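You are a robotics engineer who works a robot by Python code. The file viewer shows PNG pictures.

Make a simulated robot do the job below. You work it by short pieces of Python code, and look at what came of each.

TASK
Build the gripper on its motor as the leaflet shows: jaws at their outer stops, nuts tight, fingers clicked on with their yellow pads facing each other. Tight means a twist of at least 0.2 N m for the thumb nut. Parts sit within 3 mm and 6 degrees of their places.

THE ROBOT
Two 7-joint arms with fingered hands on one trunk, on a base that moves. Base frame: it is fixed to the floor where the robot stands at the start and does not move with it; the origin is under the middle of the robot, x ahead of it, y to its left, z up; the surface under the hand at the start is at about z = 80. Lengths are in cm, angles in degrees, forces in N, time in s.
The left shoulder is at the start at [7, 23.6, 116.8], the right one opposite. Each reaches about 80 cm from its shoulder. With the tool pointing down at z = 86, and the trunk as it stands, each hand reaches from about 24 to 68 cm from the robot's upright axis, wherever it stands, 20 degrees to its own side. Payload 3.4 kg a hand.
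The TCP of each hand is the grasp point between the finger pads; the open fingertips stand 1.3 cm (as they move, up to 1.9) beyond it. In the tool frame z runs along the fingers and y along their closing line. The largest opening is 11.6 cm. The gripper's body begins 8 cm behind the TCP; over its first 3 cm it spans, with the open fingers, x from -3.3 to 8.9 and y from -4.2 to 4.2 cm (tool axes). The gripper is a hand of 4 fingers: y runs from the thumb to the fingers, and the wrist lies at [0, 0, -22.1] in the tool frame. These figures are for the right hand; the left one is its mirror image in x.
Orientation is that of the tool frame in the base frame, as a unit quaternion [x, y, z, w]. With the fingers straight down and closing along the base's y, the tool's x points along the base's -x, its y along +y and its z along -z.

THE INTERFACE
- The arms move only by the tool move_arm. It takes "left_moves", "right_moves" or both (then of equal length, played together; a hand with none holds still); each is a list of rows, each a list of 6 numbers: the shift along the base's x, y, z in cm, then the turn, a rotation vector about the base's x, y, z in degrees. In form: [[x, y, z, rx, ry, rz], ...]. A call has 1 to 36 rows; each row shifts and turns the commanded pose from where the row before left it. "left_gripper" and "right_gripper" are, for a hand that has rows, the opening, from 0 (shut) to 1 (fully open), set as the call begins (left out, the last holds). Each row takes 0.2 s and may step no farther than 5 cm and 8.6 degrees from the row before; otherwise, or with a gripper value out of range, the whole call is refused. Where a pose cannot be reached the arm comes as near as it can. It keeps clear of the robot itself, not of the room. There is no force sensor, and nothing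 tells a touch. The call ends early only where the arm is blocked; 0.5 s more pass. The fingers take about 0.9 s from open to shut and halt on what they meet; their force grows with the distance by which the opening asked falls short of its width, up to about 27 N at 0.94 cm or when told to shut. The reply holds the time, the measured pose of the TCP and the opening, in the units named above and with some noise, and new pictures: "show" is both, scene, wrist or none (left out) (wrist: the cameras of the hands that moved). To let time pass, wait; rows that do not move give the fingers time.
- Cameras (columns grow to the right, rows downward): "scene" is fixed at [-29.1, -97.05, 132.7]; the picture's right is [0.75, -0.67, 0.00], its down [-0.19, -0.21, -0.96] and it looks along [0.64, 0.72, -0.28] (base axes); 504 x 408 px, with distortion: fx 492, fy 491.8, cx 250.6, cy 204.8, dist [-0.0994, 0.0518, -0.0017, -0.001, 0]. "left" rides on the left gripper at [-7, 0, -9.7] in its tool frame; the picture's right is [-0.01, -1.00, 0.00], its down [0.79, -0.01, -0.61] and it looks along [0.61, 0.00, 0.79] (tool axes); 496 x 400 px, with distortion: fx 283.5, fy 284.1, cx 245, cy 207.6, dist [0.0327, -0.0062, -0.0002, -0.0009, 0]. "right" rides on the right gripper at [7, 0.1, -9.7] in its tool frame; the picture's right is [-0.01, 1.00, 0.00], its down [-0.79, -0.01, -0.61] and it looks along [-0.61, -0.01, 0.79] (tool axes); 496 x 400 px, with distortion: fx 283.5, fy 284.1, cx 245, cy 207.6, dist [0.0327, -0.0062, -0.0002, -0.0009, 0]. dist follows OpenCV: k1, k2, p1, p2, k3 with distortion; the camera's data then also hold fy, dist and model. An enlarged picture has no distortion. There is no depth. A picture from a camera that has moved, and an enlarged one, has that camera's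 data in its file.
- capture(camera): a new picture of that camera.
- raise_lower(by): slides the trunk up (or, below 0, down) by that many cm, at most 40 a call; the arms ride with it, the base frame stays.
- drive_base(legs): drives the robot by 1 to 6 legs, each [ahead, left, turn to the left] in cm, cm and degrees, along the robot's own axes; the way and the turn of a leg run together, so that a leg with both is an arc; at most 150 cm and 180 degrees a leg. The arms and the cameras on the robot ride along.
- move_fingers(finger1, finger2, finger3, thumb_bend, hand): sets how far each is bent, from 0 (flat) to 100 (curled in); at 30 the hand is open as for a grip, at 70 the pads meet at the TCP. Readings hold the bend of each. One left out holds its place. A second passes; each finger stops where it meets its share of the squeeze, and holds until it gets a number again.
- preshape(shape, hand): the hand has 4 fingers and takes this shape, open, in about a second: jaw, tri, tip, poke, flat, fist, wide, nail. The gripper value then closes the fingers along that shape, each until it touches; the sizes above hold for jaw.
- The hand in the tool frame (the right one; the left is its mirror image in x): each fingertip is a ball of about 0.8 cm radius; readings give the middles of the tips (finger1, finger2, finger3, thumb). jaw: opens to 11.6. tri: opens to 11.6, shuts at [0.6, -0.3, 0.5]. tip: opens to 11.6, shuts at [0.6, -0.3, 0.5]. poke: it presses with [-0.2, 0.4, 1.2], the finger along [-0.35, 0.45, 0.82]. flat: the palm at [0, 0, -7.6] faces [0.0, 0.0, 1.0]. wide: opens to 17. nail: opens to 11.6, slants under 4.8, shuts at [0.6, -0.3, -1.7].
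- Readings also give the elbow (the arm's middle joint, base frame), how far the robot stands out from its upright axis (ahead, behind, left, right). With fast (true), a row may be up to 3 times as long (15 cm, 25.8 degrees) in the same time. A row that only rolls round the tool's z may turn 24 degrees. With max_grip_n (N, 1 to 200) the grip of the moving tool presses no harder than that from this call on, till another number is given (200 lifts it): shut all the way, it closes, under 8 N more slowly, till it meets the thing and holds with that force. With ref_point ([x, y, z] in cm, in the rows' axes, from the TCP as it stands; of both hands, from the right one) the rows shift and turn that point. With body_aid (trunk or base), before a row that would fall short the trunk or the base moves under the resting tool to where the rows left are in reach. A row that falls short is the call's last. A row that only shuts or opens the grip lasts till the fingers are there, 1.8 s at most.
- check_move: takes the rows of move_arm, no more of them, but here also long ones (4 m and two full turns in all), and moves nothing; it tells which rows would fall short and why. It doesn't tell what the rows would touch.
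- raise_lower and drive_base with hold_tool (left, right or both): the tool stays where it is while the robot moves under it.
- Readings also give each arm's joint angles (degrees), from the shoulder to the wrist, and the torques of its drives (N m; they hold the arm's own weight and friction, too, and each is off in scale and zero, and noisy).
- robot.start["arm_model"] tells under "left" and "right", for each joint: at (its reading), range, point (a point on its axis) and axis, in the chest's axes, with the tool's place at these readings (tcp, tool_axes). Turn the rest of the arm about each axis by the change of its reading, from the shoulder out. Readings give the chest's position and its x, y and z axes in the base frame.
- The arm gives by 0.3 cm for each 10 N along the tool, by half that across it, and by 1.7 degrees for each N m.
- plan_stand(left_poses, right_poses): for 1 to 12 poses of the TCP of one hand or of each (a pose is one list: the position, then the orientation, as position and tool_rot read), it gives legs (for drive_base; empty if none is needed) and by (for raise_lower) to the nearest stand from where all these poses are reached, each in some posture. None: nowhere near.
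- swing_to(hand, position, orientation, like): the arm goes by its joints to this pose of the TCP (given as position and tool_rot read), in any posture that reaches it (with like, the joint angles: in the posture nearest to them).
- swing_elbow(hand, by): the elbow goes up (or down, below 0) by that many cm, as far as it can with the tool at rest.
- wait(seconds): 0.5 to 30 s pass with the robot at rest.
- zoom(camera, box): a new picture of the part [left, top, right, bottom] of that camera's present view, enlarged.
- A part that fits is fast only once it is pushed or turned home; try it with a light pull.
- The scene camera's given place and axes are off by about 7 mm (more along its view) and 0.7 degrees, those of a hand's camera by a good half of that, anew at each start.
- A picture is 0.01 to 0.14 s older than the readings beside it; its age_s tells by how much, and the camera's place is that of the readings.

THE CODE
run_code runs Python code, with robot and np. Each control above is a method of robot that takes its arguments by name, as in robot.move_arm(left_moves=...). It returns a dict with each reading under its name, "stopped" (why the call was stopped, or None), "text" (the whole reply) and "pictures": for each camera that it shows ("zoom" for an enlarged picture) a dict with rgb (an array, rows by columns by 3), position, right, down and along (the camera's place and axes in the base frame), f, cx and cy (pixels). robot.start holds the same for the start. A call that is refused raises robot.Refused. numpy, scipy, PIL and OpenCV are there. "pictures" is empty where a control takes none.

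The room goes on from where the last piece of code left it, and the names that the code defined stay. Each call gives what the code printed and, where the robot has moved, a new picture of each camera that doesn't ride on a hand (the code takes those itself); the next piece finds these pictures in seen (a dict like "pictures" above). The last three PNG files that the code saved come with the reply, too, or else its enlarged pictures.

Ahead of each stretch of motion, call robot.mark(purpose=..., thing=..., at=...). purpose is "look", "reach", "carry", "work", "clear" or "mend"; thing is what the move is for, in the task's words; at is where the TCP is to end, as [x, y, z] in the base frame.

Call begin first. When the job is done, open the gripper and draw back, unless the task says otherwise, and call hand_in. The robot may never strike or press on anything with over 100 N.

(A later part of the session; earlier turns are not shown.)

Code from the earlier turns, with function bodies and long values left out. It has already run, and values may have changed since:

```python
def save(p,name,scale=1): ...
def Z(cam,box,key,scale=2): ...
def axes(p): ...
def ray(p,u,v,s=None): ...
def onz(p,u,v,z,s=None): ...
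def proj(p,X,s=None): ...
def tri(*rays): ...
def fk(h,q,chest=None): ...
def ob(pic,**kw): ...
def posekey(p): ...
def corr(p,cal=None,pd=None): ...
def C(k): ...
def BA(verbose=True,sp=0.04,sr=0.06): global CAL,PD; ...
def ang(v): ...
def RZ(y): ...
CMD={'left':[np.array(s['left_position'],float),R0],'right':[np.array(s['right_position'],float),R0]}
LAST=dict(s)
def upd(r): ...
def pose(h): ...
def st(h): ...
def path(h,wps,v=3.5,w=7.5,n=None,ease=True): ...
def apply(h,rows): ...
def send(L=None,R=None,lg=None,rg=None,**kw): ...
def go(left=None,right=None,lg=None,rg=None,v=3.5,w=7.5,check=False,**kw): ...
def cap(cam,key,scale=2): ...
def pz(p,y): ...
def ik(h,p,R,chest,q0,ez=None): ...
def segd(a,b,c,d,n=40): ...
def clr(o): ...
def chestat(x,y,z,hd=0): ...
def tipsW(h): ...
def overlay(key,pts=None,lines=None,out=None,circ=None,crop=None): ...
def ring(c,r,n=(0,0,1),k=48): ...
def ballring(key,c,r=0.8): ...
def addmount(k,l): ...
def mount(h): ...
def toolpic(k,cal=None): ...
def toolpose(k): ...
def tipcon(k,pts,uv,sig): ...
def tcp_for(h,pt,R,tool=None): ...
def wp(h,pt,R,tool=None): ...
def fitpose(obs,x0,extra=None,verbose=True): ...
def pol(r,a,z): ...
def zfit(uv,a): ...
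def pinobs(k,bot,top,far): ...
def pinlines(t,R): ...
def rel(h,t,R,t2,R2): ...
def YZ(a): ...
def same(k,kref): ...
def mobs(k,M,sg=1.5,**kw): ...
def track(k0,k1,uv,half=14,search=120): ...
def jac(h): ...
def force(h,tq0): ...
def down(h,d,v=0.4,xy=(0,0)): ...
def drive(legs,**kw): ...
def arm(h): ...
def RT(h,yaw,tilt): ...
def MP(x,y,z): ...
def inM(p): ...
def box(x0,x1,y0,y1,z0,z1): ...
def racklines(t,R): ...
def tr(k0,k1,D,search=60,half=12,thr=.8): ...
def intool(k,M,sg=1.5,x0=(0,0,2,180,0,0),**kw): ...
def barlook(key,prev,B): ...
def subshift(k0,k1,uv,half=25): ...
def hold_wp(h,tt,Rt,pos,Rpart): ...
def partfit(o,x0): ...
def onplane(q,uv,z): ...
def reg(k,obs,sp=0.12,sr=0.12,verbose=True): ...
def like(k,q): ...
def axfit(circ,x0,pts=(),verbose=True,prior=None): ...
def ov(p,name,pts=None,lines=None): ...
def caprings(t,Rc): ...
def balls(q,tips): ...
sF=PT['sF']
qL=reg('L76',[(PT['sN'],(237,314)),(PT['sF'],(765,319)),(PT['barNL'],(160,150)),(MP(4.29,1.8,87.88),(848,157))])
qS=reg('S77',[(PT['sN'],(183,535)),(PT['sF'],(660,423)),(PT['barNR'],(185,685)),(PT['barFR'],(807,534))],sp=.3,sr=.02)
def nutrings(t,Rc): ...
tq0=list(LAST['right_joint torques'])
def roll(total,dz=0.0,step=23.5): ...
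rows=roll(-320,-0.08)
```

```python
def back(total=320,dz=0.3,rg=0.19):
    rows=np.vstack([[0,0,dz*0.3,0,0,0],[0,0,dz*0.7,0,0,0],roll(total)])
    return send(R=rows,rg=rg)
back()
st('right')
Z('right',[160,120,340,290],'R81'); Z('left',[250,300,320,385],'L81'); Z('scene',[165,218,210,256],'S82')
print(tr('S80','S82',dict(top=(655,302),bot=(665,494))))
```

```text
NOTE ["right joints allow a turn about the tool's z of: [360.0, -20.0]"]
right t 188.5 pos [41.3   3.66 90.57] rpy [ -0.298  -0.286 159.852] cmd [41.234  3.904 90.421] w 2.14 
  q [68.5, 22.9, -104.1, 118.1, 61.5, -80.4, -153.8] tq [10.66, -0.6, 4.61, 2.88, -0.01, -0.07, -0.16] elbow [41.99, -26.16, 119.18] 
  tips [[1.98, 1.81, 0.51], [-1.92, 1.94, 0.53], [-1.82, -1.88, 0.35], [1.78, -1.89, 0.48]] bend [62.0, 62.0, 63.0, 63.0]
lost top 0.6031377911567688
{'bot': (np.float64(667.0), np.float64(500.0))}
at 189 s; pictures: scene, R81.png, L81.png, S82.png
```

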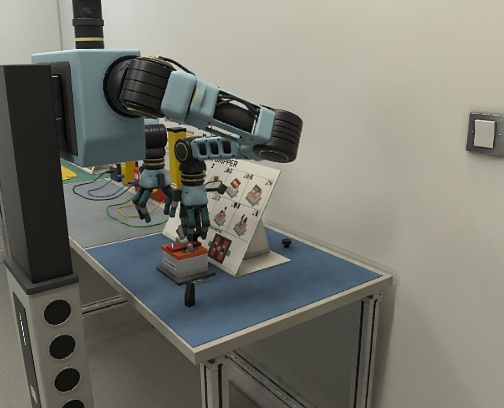

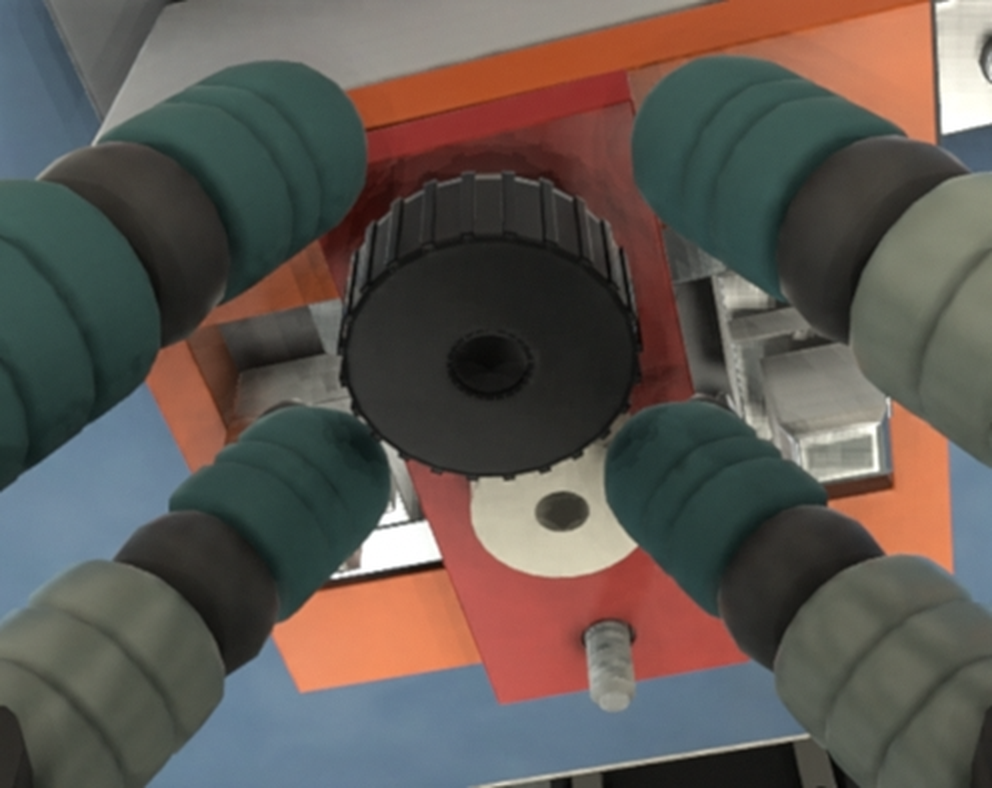

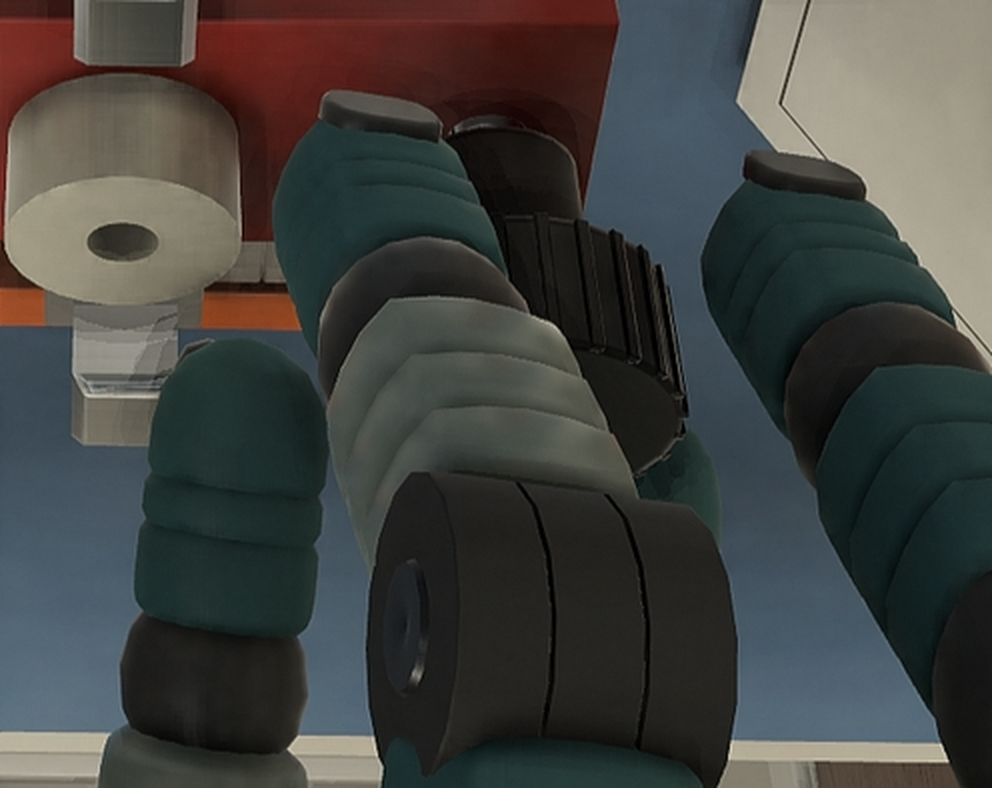

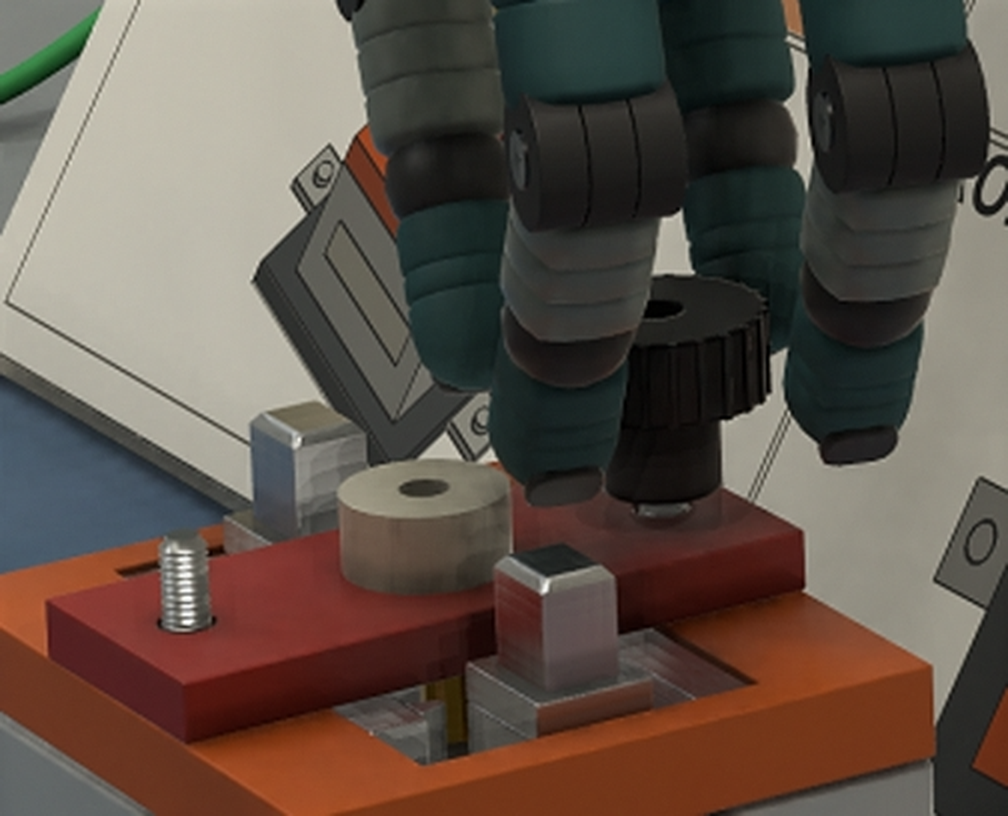

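```python
qS2=like('S82',qS); qL1=like('L81',qL)
# nail corners seen in the scene picture
p,R=toolpose('R81'); print(p,inM(p))
p=np.array([41.33,3.66,90.6])
for tp,uv in (((-1.9,2.4),(563,504)),((1.9,2.4),(860,462))):
    for yy in (2.2,2.4,2.6):
        xy=p+R.apply([tp[0],yy,0]); o,d=ray(qS2,*uv); s_=((xy-o)[:2]@d[:2])/(d[:2]@d[:2]); print(yy,o+s_*d,xy)
q=toolpic('R81')
for z in (-0.1,0,0.1): print(z,onz(q,490,364,z),np.linalg.norm(onz(q,345,357,z)-onz(q,636,357,z)))
t,Rn=axfit([(qS2,0.75,-2.3,[(665,502),(625,497),(705,496)]),(qS2,1.3,0,[(690,276),(650,343),(700,341),(740,332)]),(qL1,0.75,-2.3,[(497,127),(540,136),(565,152)]),(qL1,1.3,0,[(600,352),(650,374)])],[41.3,3.7,90.5,0,0],prior=lambda x:[x[3]/1,x[4]/1])
print(inM(t),Rn.as_rotvec(degrees=True))
ov(qS2,'b',None,nutrings(t,Rn)+[ring([sF[0],sF[1],87.89],0.75)])
```

```text
[41.316  3.523 90.533] [ 3.305 -0.187 90.533]
2.2 [38.806  2.237 88.994] [38.789  2.248 90.596]
2.4 [38.696  2.077 89.065] [38.72   2.06  90.595]
2.6 [38.586  1.917 89.135] [38.651  1.872 90.594]
2.2 [42.337  0.955 89.002] [42.357  0.941 90.585]
2.4 [42.224  0.8   89.071] [42.288  0.753 90.584]
2.6 [42.11   0.645 89.141] [42.22   0.565 90.583]
-0.1 [ 0.065 -0.08  -0.1  ] 2.6033953011977005
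0 [-0.006 -0.079  0.   ] 2.6302798717693223
0.1 [-0.076 -0.078  0.1  ] 2.657164442340944
res [-2.3 -4.3 -0.9  0.1  0.4  1.9  3.1  0.8 -1.4 -1.   2.7 -0.8  1.2  2.7] sd [0.025 0.022 0.009 0.617 0.664]
[ 3.314 -0.007 90.532] [0.594 1.373 0.   ]
at 189 s; pictures: b.png
```

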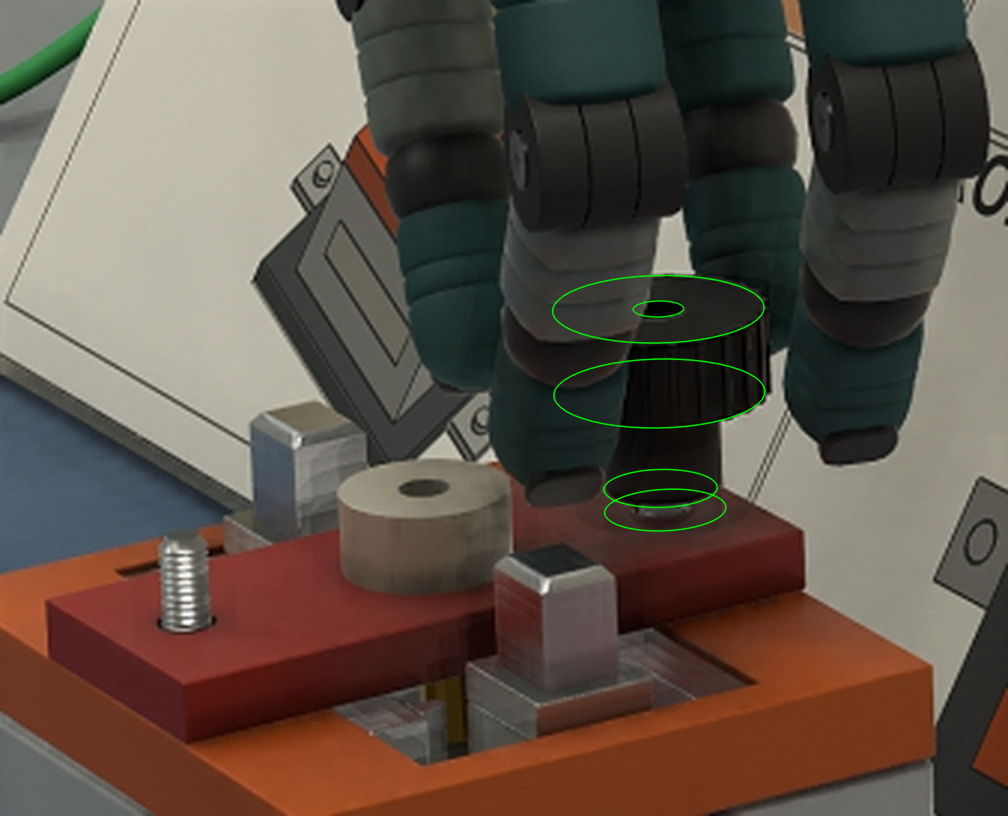

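```python
def stroke(total,dz0=0.0,feed=-0.09):
    if dz0: rows=np.vstack([[0,0,dz0/2,0,0,0],[0,0,dz0/2,0,0,0],np.zeros(6),np.zeros(6),roll(total,feed)])
    else: rows=np.vstack([np.zeros(6),roll(total,feed)])
    return send(R=rows,rg=0)
print(robot.check_move(right_moves=roll(-365,-.09).tolist())['text'])
stroke(-365,dz0=0.12); st('right')
Z('left',[250,300,320,385],'L82'); Z('right',[160,120,340,290],'R82')
back(375,dz=0.14); st('right')
Z('scene',[165,218,210,256],'S83')
print(tr('S82','S83',dict(bot=(665,500),cap=(424,488)),search=20))
```

```text
every row is in reach
right fingertips at the last pose, as now bent (base frame): [[42.2, 1.2, 89.8], [38.8, 2.8, 89.8], [40.4, 6.2, 89.9], [43.7, 4.7, 89.8]]
NOTE ["right joints allow a turn about the tool's z of: [20.0, -360.0]"]
right t 194.1 pos [41.31  3.63 90.42] rpy [ -0.286  -0.299 154.819] cmd [41.234  3.904 90.451] w 0.01 
  q [4.0, 6.3, -48.9, 117.9, 8.4, -115.3, 163.7] tq [6.28, -2.38, 0.53, 5.34, -0.44, 0.17, -0.11] elbow [21.72, -17.52, 102.11] 
  tips [[1.95, 0.32, 0.4], [-1.9, 0.1, 0.22], [-1.93, -0.53, 0.42], [1.99, -0.24, 0.28]] bend [72.0, 73.0, 71.0, 71.0]
NOTE ["right joints allow a turn about the tool's z of: [360.0, -10.0]"]
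right t 199.1 pos [41.36  3.66 90.71] rpy [ -0.333  -0.144 170.016] cmd [41.234  3.904 90.591] w 2.14 
  q [77.2, 20.7, -111.1, 118.4, 66.5, -73.7, -160.7] tq [10.99, -0.15, 4.61, 2.33, -0.01, -0.01, -0.17] elbow [43.27, -25.52, 122.21] 
  tips [[1.92, 1.96, 0.47], [-1.88, 1.89, 0.51], [-1.92, -1.77, 0.43], [1.93, -1.93, 0.51]] bend [62.0, 63.0, 62.0, 63.0]
{'bot': (np.float64(655.0), np.float64(507.0)), 'cap': (np.float64(424.0), np.float64(488.0))}
at 199 s; pictures: scene, L82.png, R82.png, S83.png
```

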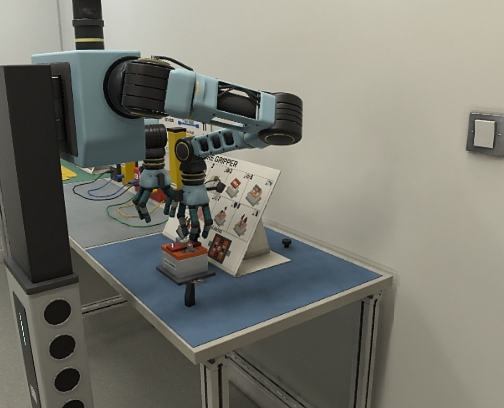

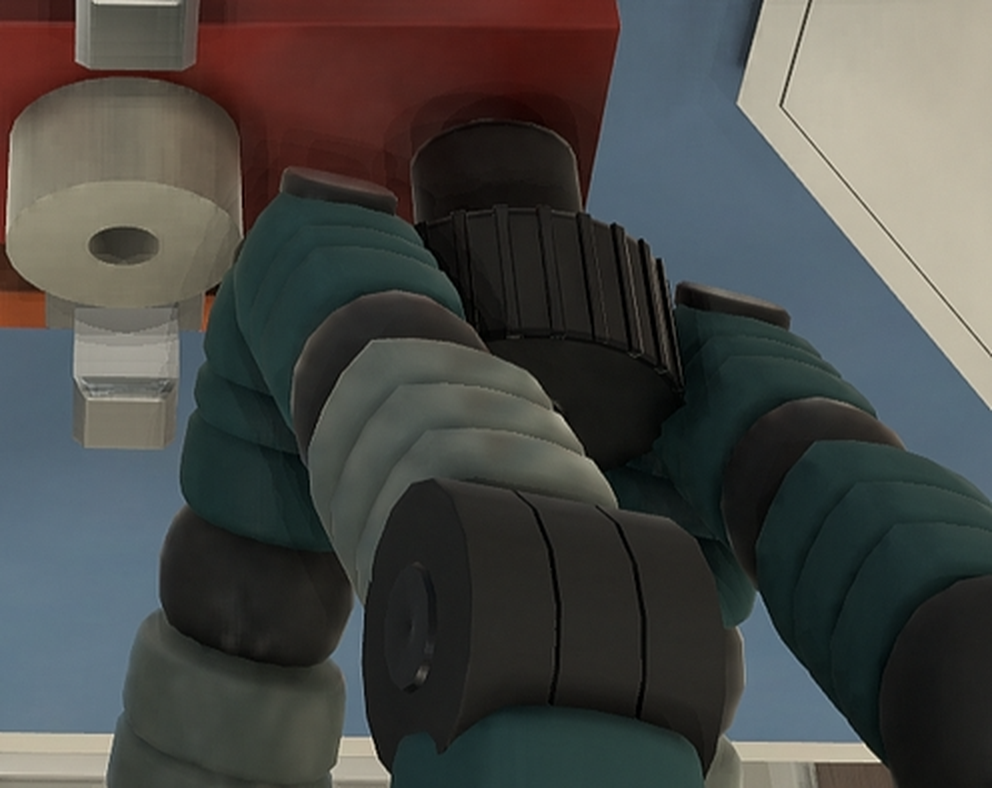

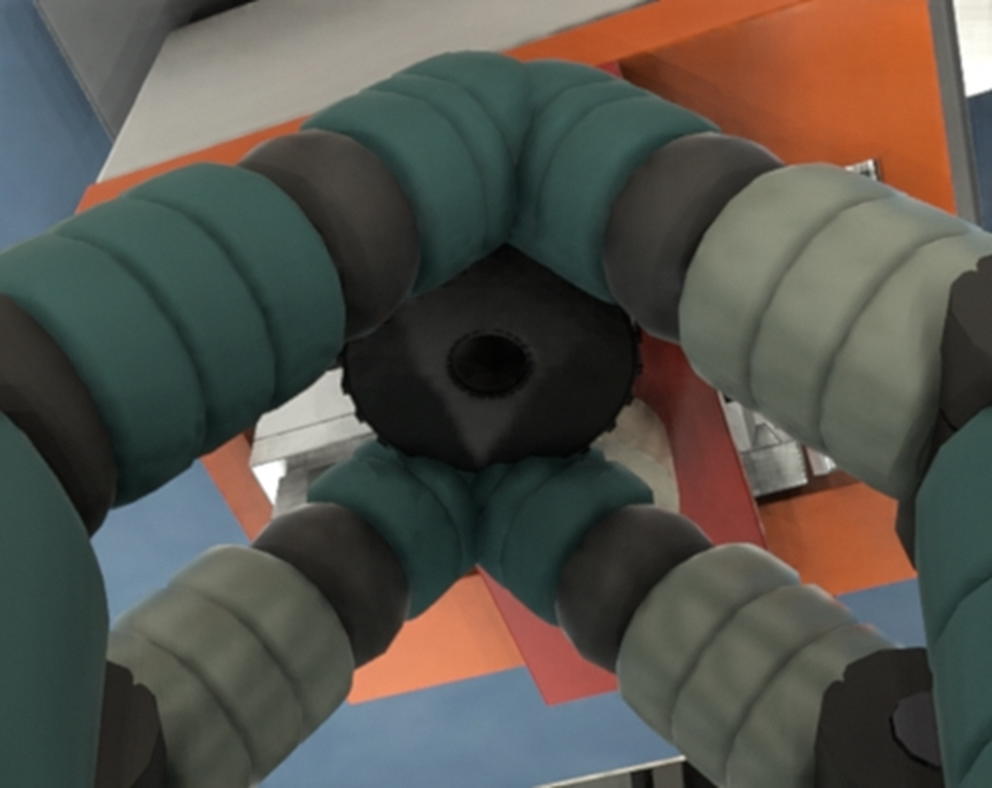

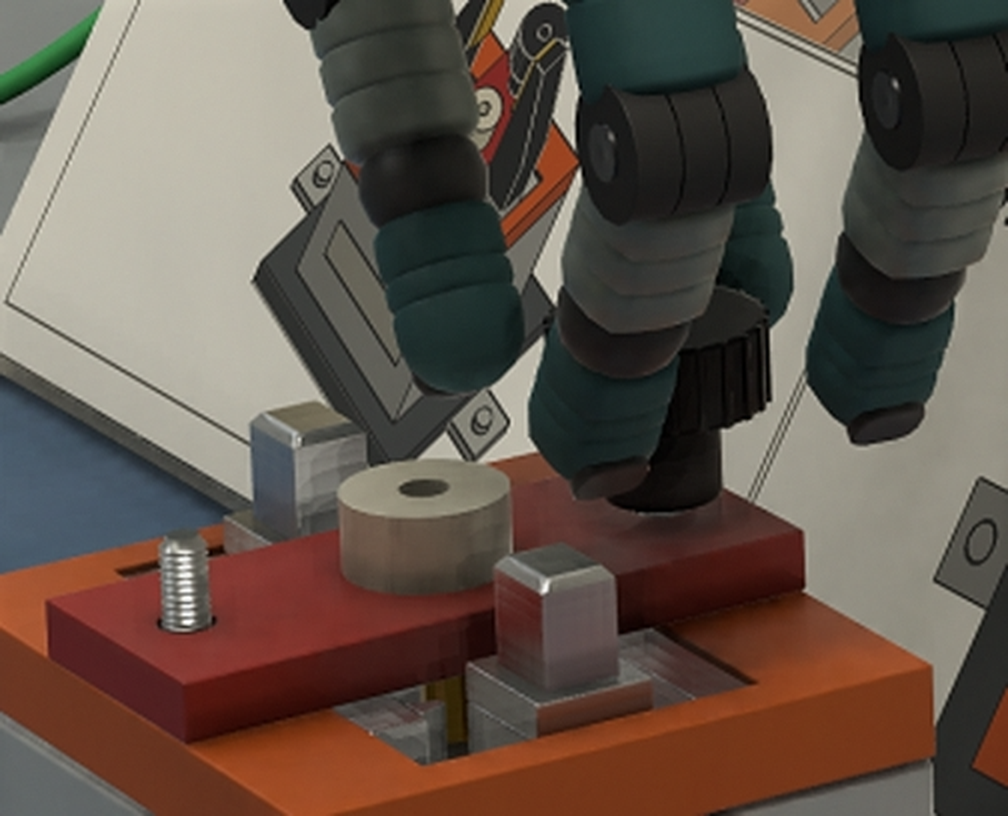

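```python
stroke(-375,feed=-0.08); st('right')
Z('left',[250,300,320,385],'L83'); Z('right',[160,120,340,290],'R83')
back(365,dz=0.1); st('right')
Z('scene',[165,218,210,256],'S84')
print(tr('S83','S84',dict(bot=(690,505),cap=(424,488)),search=20))
```

```text
NOTE ["right joints allow a turn about the tool's z of: [10.0, -360.0]"]
right t 204.0 pos [41.35  3.84 90.56] rpy [ -0.311  -0.187 154.93 ] cmd [41.234  3.904 90.511] w 0.02 
  q [6.6, 8.4, -51.0, 118.0, 11.8, -114.9, 166.9] tq [6.24, -2.86, 1.01, 5.94, -0.4, -0.48, -0.13] elbow [22.74, -18.62, 102.15] 
  tips [[1.83, 0.43, 0.37], [-1.93, 0.41, 0.28], [-1.85, -0.21, 0.31], [1.91, -0.19, 0.29]] bend [72.0, 72.0, 73.0, 72.0]
NOTE ["right joints allow a turn about the tool's z of: [360.0, -20.0]"]
right t 209.0 pos [41.32  3.92 90.69] rpy [ -0.206  -0.153 159.964] cmd [41.234  3.904 90.611] w 2.14 
  q [75.7, 20.9, -110.1, 118.1, 65.6, -74.7, -151.1] tq [10.6, 0.33, 4.76, 2.32, -0.06, 0.05, -0.16] elbow [43.04, -25.39, 121.89] 
  tips [[1.93, 1.89, 0.48], [-1.87, 1.89, 0.49], [-1.89, -1.91, 0.51], [1.93, -1.88, 0.45]] bend [62.0, 62.0, 62.0, 62.0]
{'bot': (np.float64(689.0), np.float64(513.0)), 'cap': (np.float64(424.0), np.float64(488.0))}
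at 209 s; pictures: scene, L83.png, R83.png, S84.png
```

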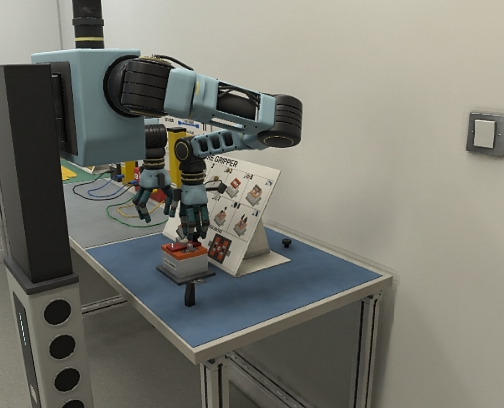

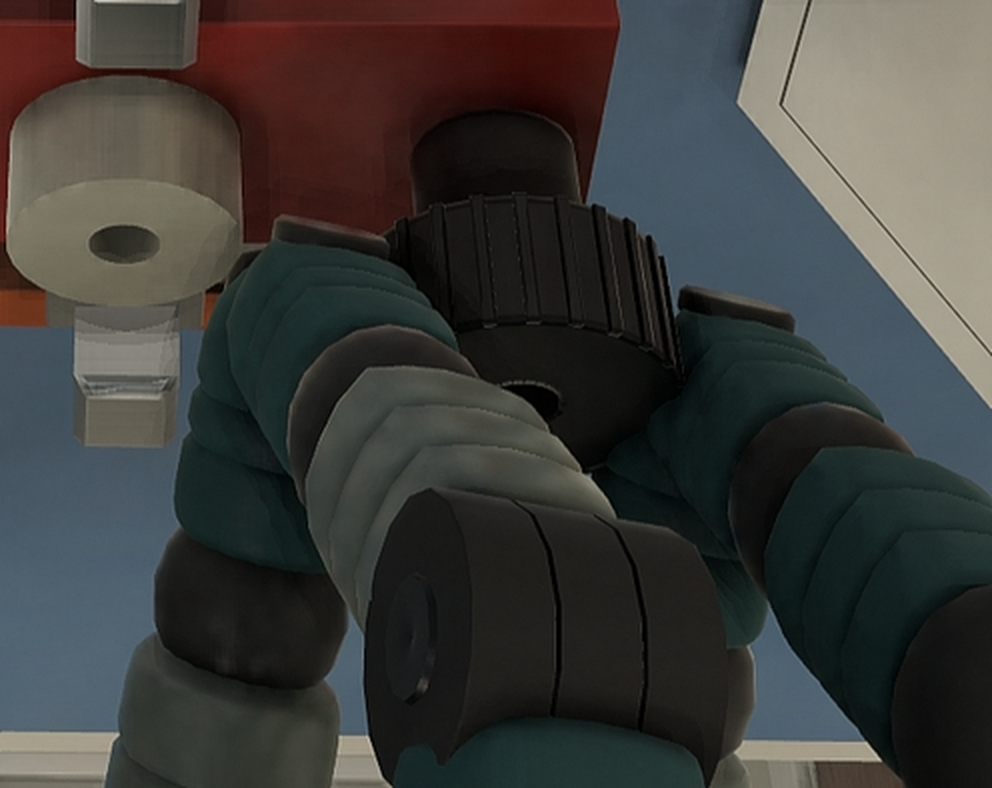

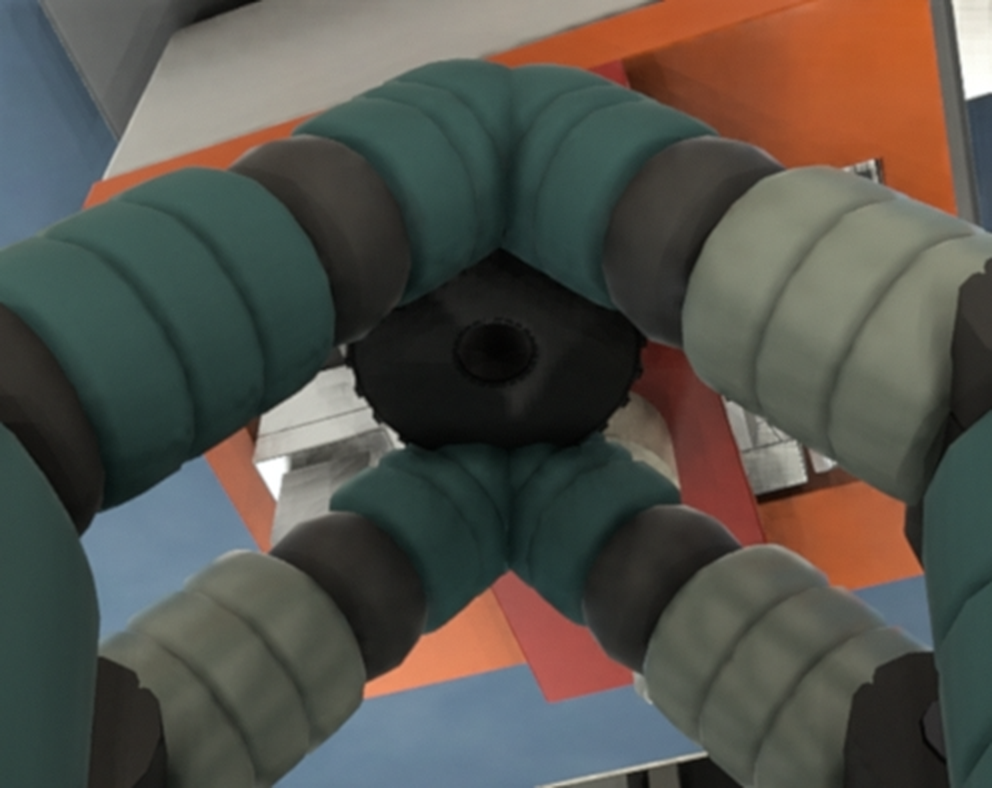

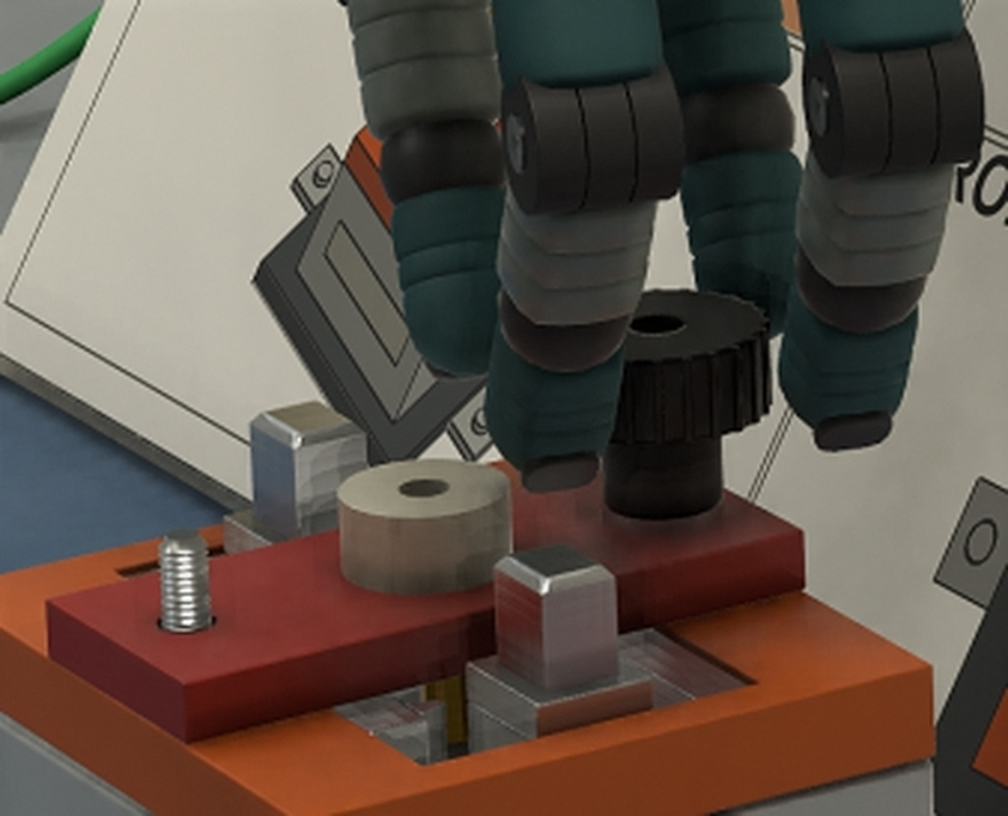

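```python
stroke(-360,dz0=-0.08,feed=-0.08); st('right')
Z('left',[250,300,320,385],'L84'); Z('right',[160,120,340,290],'R84'); Z('scene',[165,218,210,256],'S85')
print(tr('L83','L84',dict(bot=(495,111),top=(560,324),cap=(124,243)),search=20))
```

```text
NOTE ["right joints allow a turn about the tool's z of: [10.0, -360.0]"]
right t 214.7 pos [41.3   3.64 90.42] rpy [ -0.319  -0.173 159.965] cmd [41.234  3.904 90.451] w 0.02 
  q [8.4, 9.9, -52.5, 118.2, 14.2, -114.4, 164.2] tq [6.83, -2.8, 0.88, 5.84, -0.36, -0.09, -0.08] elbow [23.67, -19.49, 102.46] 
  tips [[1.92, 0.44, 0.38], [-1.89, 0.21, 0.45], [-1.96, -0.42, 0.51], [1.88, -0.18, 0.17]] bend [72.0, 73.0, 72.0, 74.0]
{'bot': (np.float64(494.0), np.float64(101.0)), 'top': (np.float64(560.0), np.float64(312.0)), 'cap': (np.float64(124.0), np.float64(243.0))}
at 215 s; pictures: scene, L84.png, R84.png, S85.png
```

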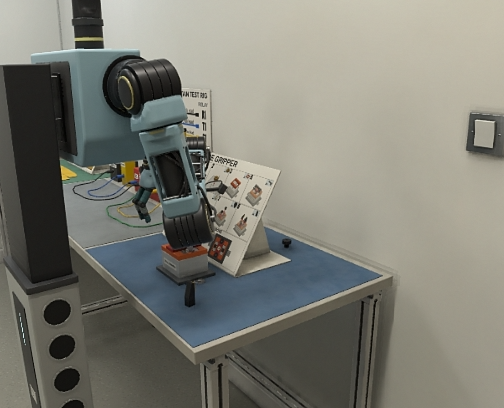

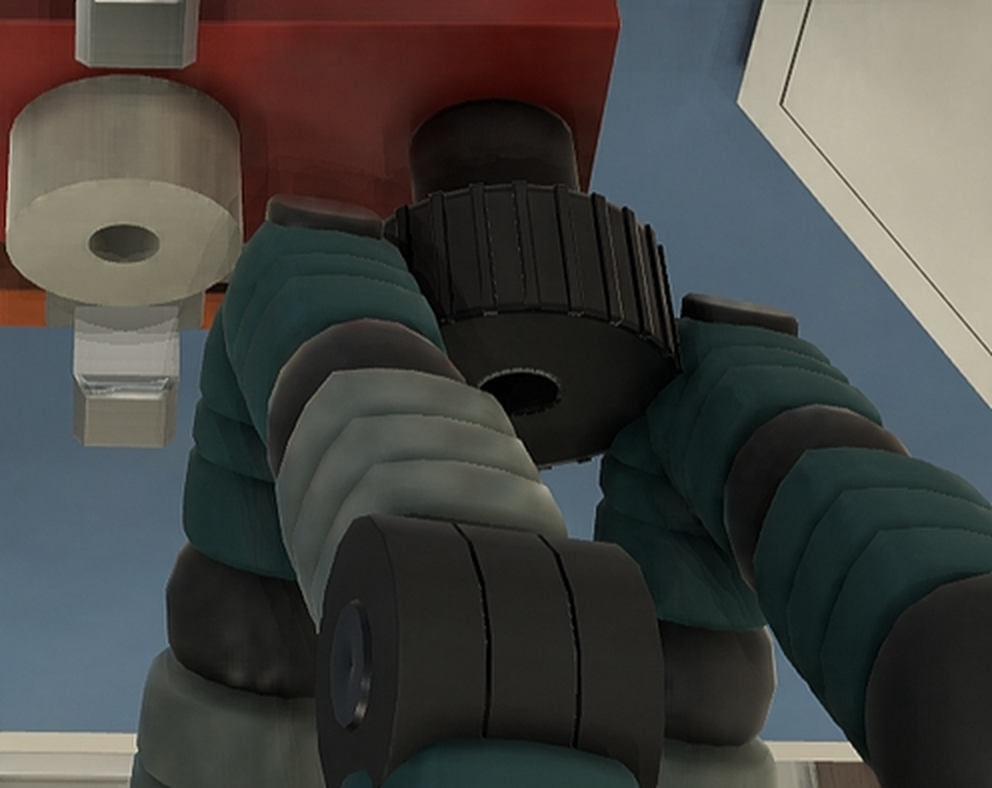

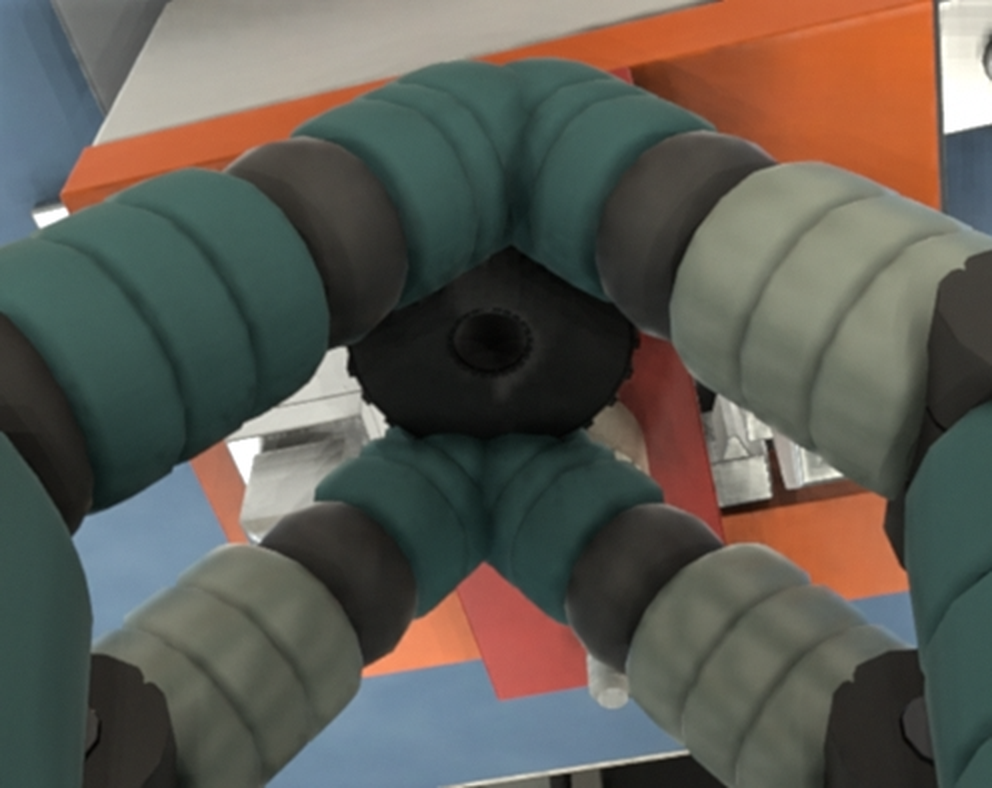

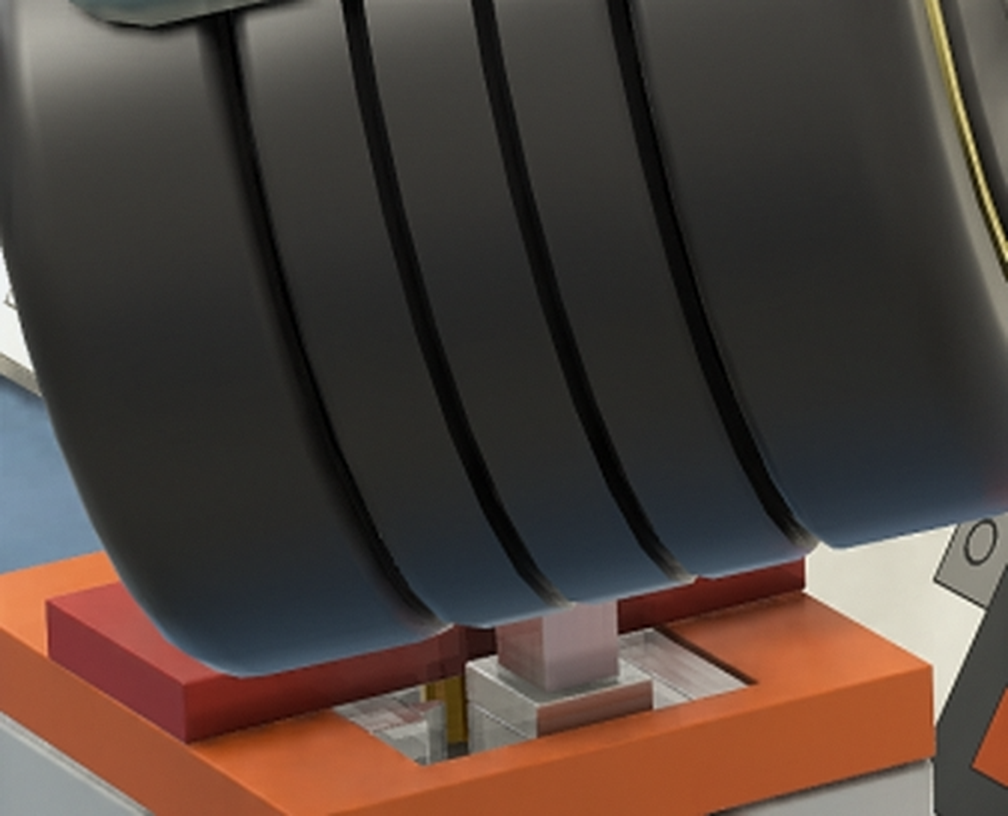

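```python
def toPinch(axis_cmd,yaw0,yaw1,z1,lift=0.16,rg=0.33,ramp=120):
    z0=CMD['right'][0][2]; rr=roll(yaw1-yaw0); rows=[[0,0,lift*.4,0,0,0],[0,0,lift*.6,0,0,0]]; y=yaw0; p=CMD['right'][0][:2].copy()
    for r_ in rr:
        y+=r_[5]; s_=np.clip(1-(yaw1-y)/ramp,0,1); s_=s_*s_*(3-2*s_)
        pn=np.array(axis_cmd)+1.9*s_*np.array([np.cos(np.radians(y)),np.sin(np.radians(y))]); rows.append([*(pn-p),0,0,0,r_[5]]); p=pn
    dz=z1-z0-lift; rows+=[[0,0,dz*.6,0,0,0],[0,0,dz*.4,0,0,0]]
    return send(R=rows,rg=rg)
AX=np.array([41.24,3.88])
try:
    toPinch(AX,-200,50,90.3)
    st('right'); Z('right',[160,80,340,240],'R85'); addmount('R85',LAST); Z('left',[250,300,320,385],'L85'); Z('scene',[165,218,210,256],'S86')
except robot.Refused as e: print('refused',e)
r=robot.capture(camera='right'); print(r.keys())
```

```text
refused row 10 steps farther than a row can; nothing moved
dict_keys(['stopped', 'text', 'taken', 'pictures'])
at 215 s; pictures: scene
```

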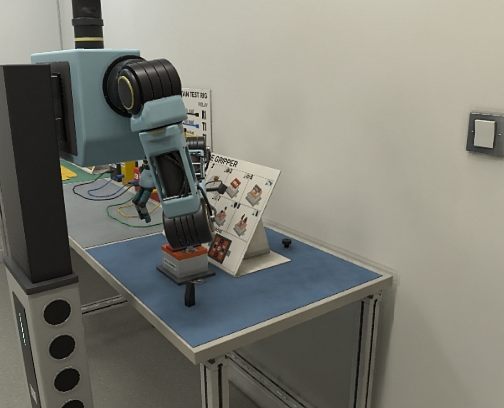

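```python
def toPinch(axis_cmd,yaw0,yaw1,z1,lift=0.16,rg=0.33):
    z0=CMD['right'][0][2]; rr=roll(yaw1-yaw0-24); rows=[[0,0,lift*.4,0,0,0],[0,0,lift*.6,0,0,0]]+rr.tolist()
    d=np.array(axis_cmd)+1.9*np.array([np.cos(np.radians(yaw1)),np.sin(np.radians(yaw1))])-CMD['right'][0][:2]; dz=z1-z0-lift
    for f_,a_,z_ in ((.25,8.5,0),(.35,8.0,0),(.28,5.5,.4),(.12,2.0,.6)): rows.append([d[0]*f_,d[1]*f_,dz*z_,0,0,a_])
    return send(R=rows,rg=rg)
toPinch(AX,-200,50,90.3)
st('right'); Z('right',[160,80,340,240],'R85'); addmount('R85',LAST); Z('left',[250,300,320,385],'L85'); Z('scene',[165,218,210,256],'S86')
```

```text
NOTE ["right joints allow a turn about the tool's z of: [270.0, -130.0]"]
right t 219.1 pos [42.62  5.15 90.38] rpy [-0.36   0.041 49.902] cmd [42.461  5.335 90.3  ] w 3.86 
  q [59.9, 20.7, -95.7, 113.6, 57.2, -87.3, -48.6] tq [10.17, -1.29, 4.12, 2.74, -0.01, -0.02, -0.14] elbow [40.4, -24.96, 115.74] 
  tips [[1.9, 2.66, 0.36], [-1.88, 2.72, 0.57], [-1.91, -2.73, 0.43], [1.9, -2.67, 0.41]] bend [57.0, 57.0, 57.0, 57.0]
at 219 s; pictures: scene, R85.png, L85.png, S86.png
```

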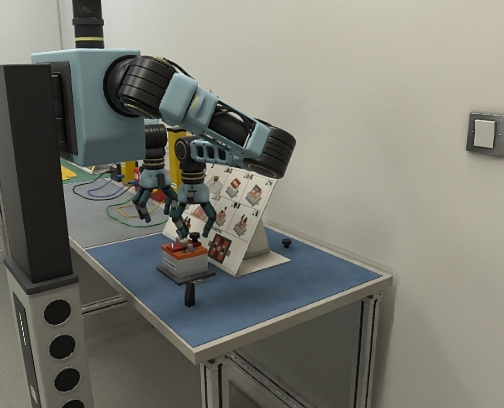

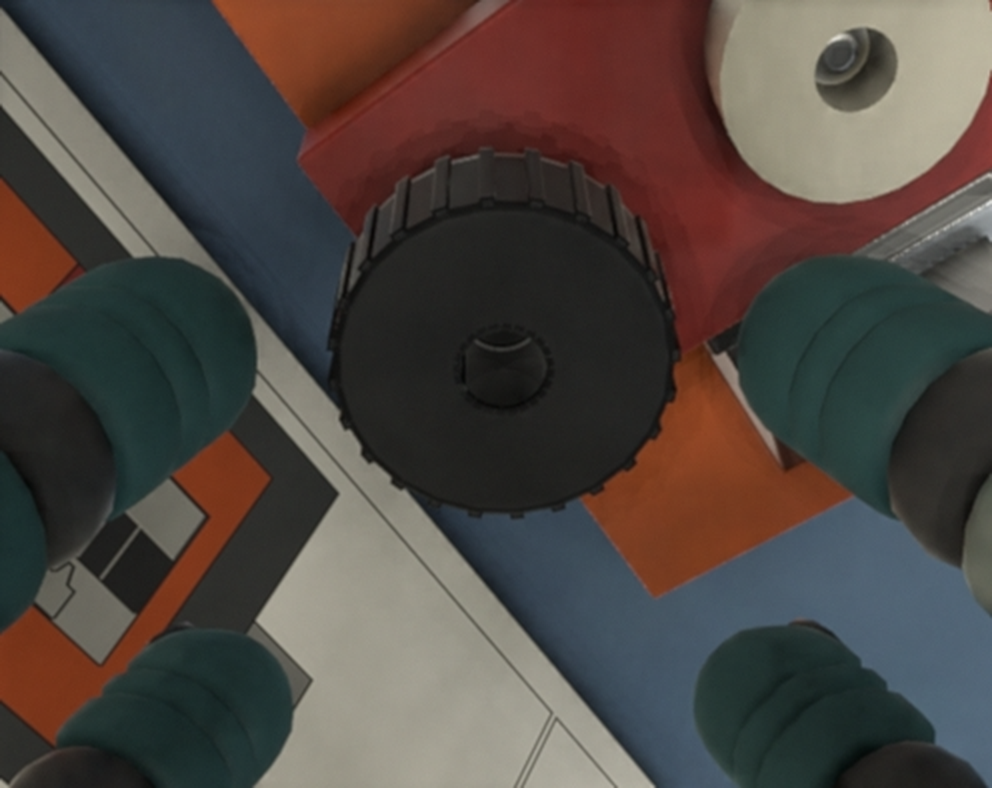

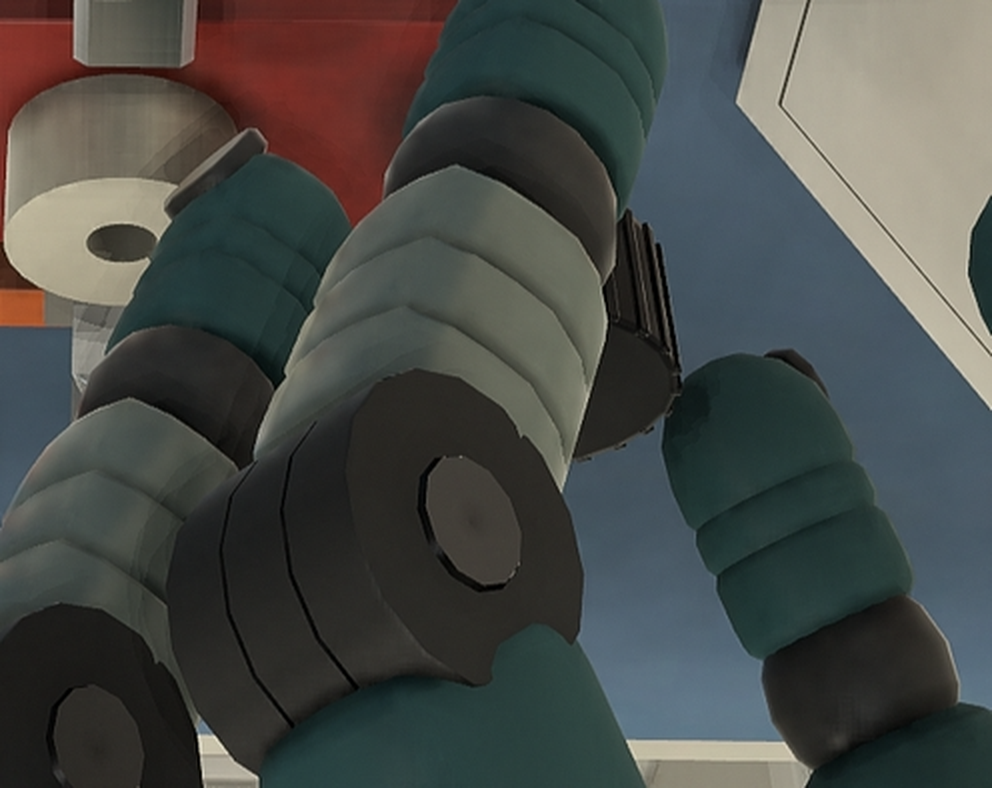

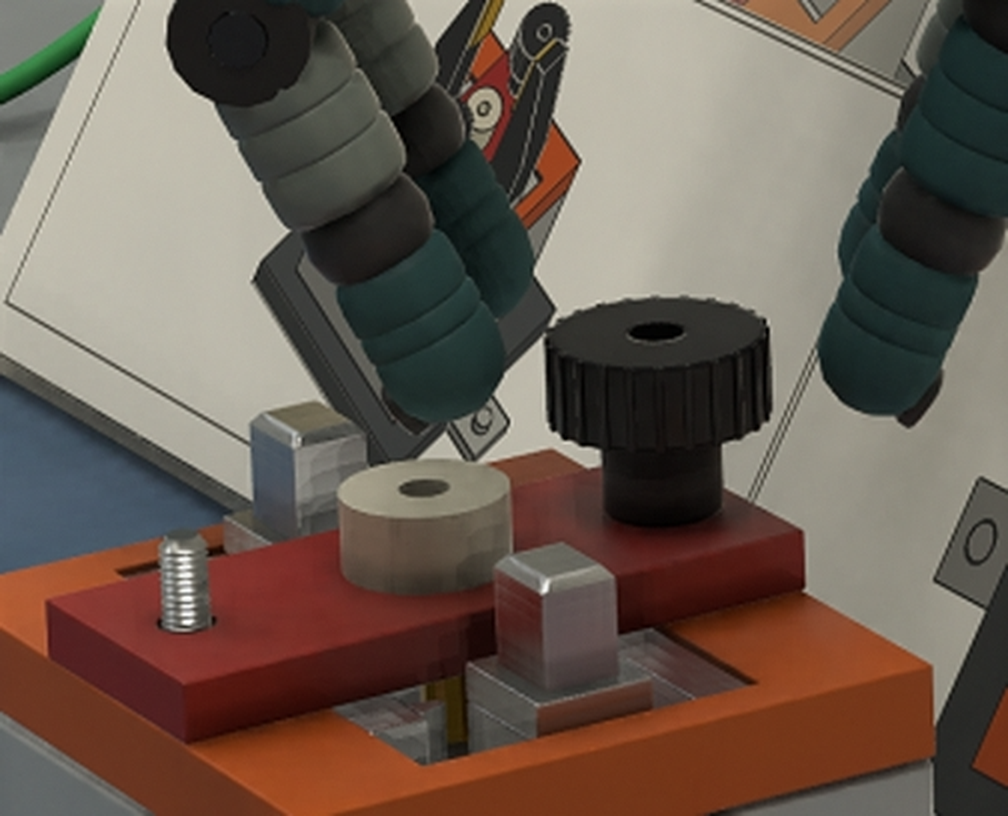

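```python
q=toolpic('R85')
for z in (0.1,0.2,0.3): print(z,onz(q,505,369,z),np.linalg.norm(onz(q,336,362,z)-onz(q,674,362,z)))
def turn(axis_cmd,ang,step=8.3,dz=0,**kw):
    n=int(np.ceil(abs(ang)/step+0.5)); wt=np.ones(n); wt[0]=wt[-1]=0.75 if n>2 else 1; wt/=wt.sum()
    p=CMD['right'][0][:2]-np.array(axis_cmd); rows=[]
    for f_ in wt:
        pn=YZ(ang*f_).apply([*p,0])[:2]; rows.append([*(pn-p),dz*f_,0,0,ang*f_]); p=pn
    return send(R=rows,**kw)
def ext(h,tq0):
    """tool-z twist at the nut: q7 change less the share of the side force"""
    d=np.array(LAST[h+'_joint torques'])-np.array(tq0); return d.round(2)
c=onz(q,505,369,0.19); p,R=pose('right'); AX2=(CMD['right'][0]+R.apply([c[0],c[1],0]))[:2]; print(AX2,AX)
send(R=[[0,0,0,0,0,0]],rg=0); st('right'); tq0=list(LAST['right_joint torques'])
Z('right',[160,80,340,240],'R86')
turn(AX2,-50); st('right'); print(ext('right',tq0))
Z('right',[160,80,340,240],'R87'); Z('scene',[165,218,210,256],'S87')
```

```text
0.1 [1.954 0.038 0.1  ] 2.6063850891504963
0.2 [1.903 0.04  0.2  ] 2.6327442488718455
0.3 [1.853 0.042 0.3  ] 2.659103408593195
[41.202  3.902] [41.24  3.88]
NOTE ["right joints allow a turn about the tool's z of: [270.0, -130.0]"]
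right t 220.6 pos [42.61  5.13 90.34] rpy [-0.304 -0.111 49.903] cmd [42.461  5.335 90.3  ] w 1.92 
  q [59.8, 20.7, -95.7, 113.6, 57.2, -87.2, -48.5] tq [9.32, -1.11, 4.32, 3.08, 0.04, 0.03, -0.09] elbow [40.4, -24.96, 115.74] 
  tips [[1.92, 2.1, 0.44], [-1.87, 1.04, 0.52], [-1.91, -1.31, 0.41], [1.87, -1.89, 0.41]] bend [61.0, 69.0, 67.0, 62.0]
NOTE ["right joints allow a turn about the tool's z of: [210.0, -180.0]"]
right t 222.9 pos [43.12  3.64 90.47] rpy [-0.229 -0.229  0.   ] cmd [43.11   3.858 90.3  ] w 1.43 
  q [51.4, 24.0, -87.6, 114.8, 52.0, -92.2, -4.7] tq [9.85, -0.16, 4.73, 4.31, -0.08, -0.22, -0.13] elbow [37.94, -26.16, 113.42] 
  tips [[1.86, 1.78, 0.38], [-1.92, 0.29, 0.44], [-1.91, -0.6, 0.37], [1.93, -1.73, 0.28]] bend [64.0, 72.0, 71.0, 62.0]
[ 0.53  0.95  0.41  1.23 -0.12 -0.25 -0.04]
at 223 s; pictures: scene, R86.png, R87.png, S87.png
```

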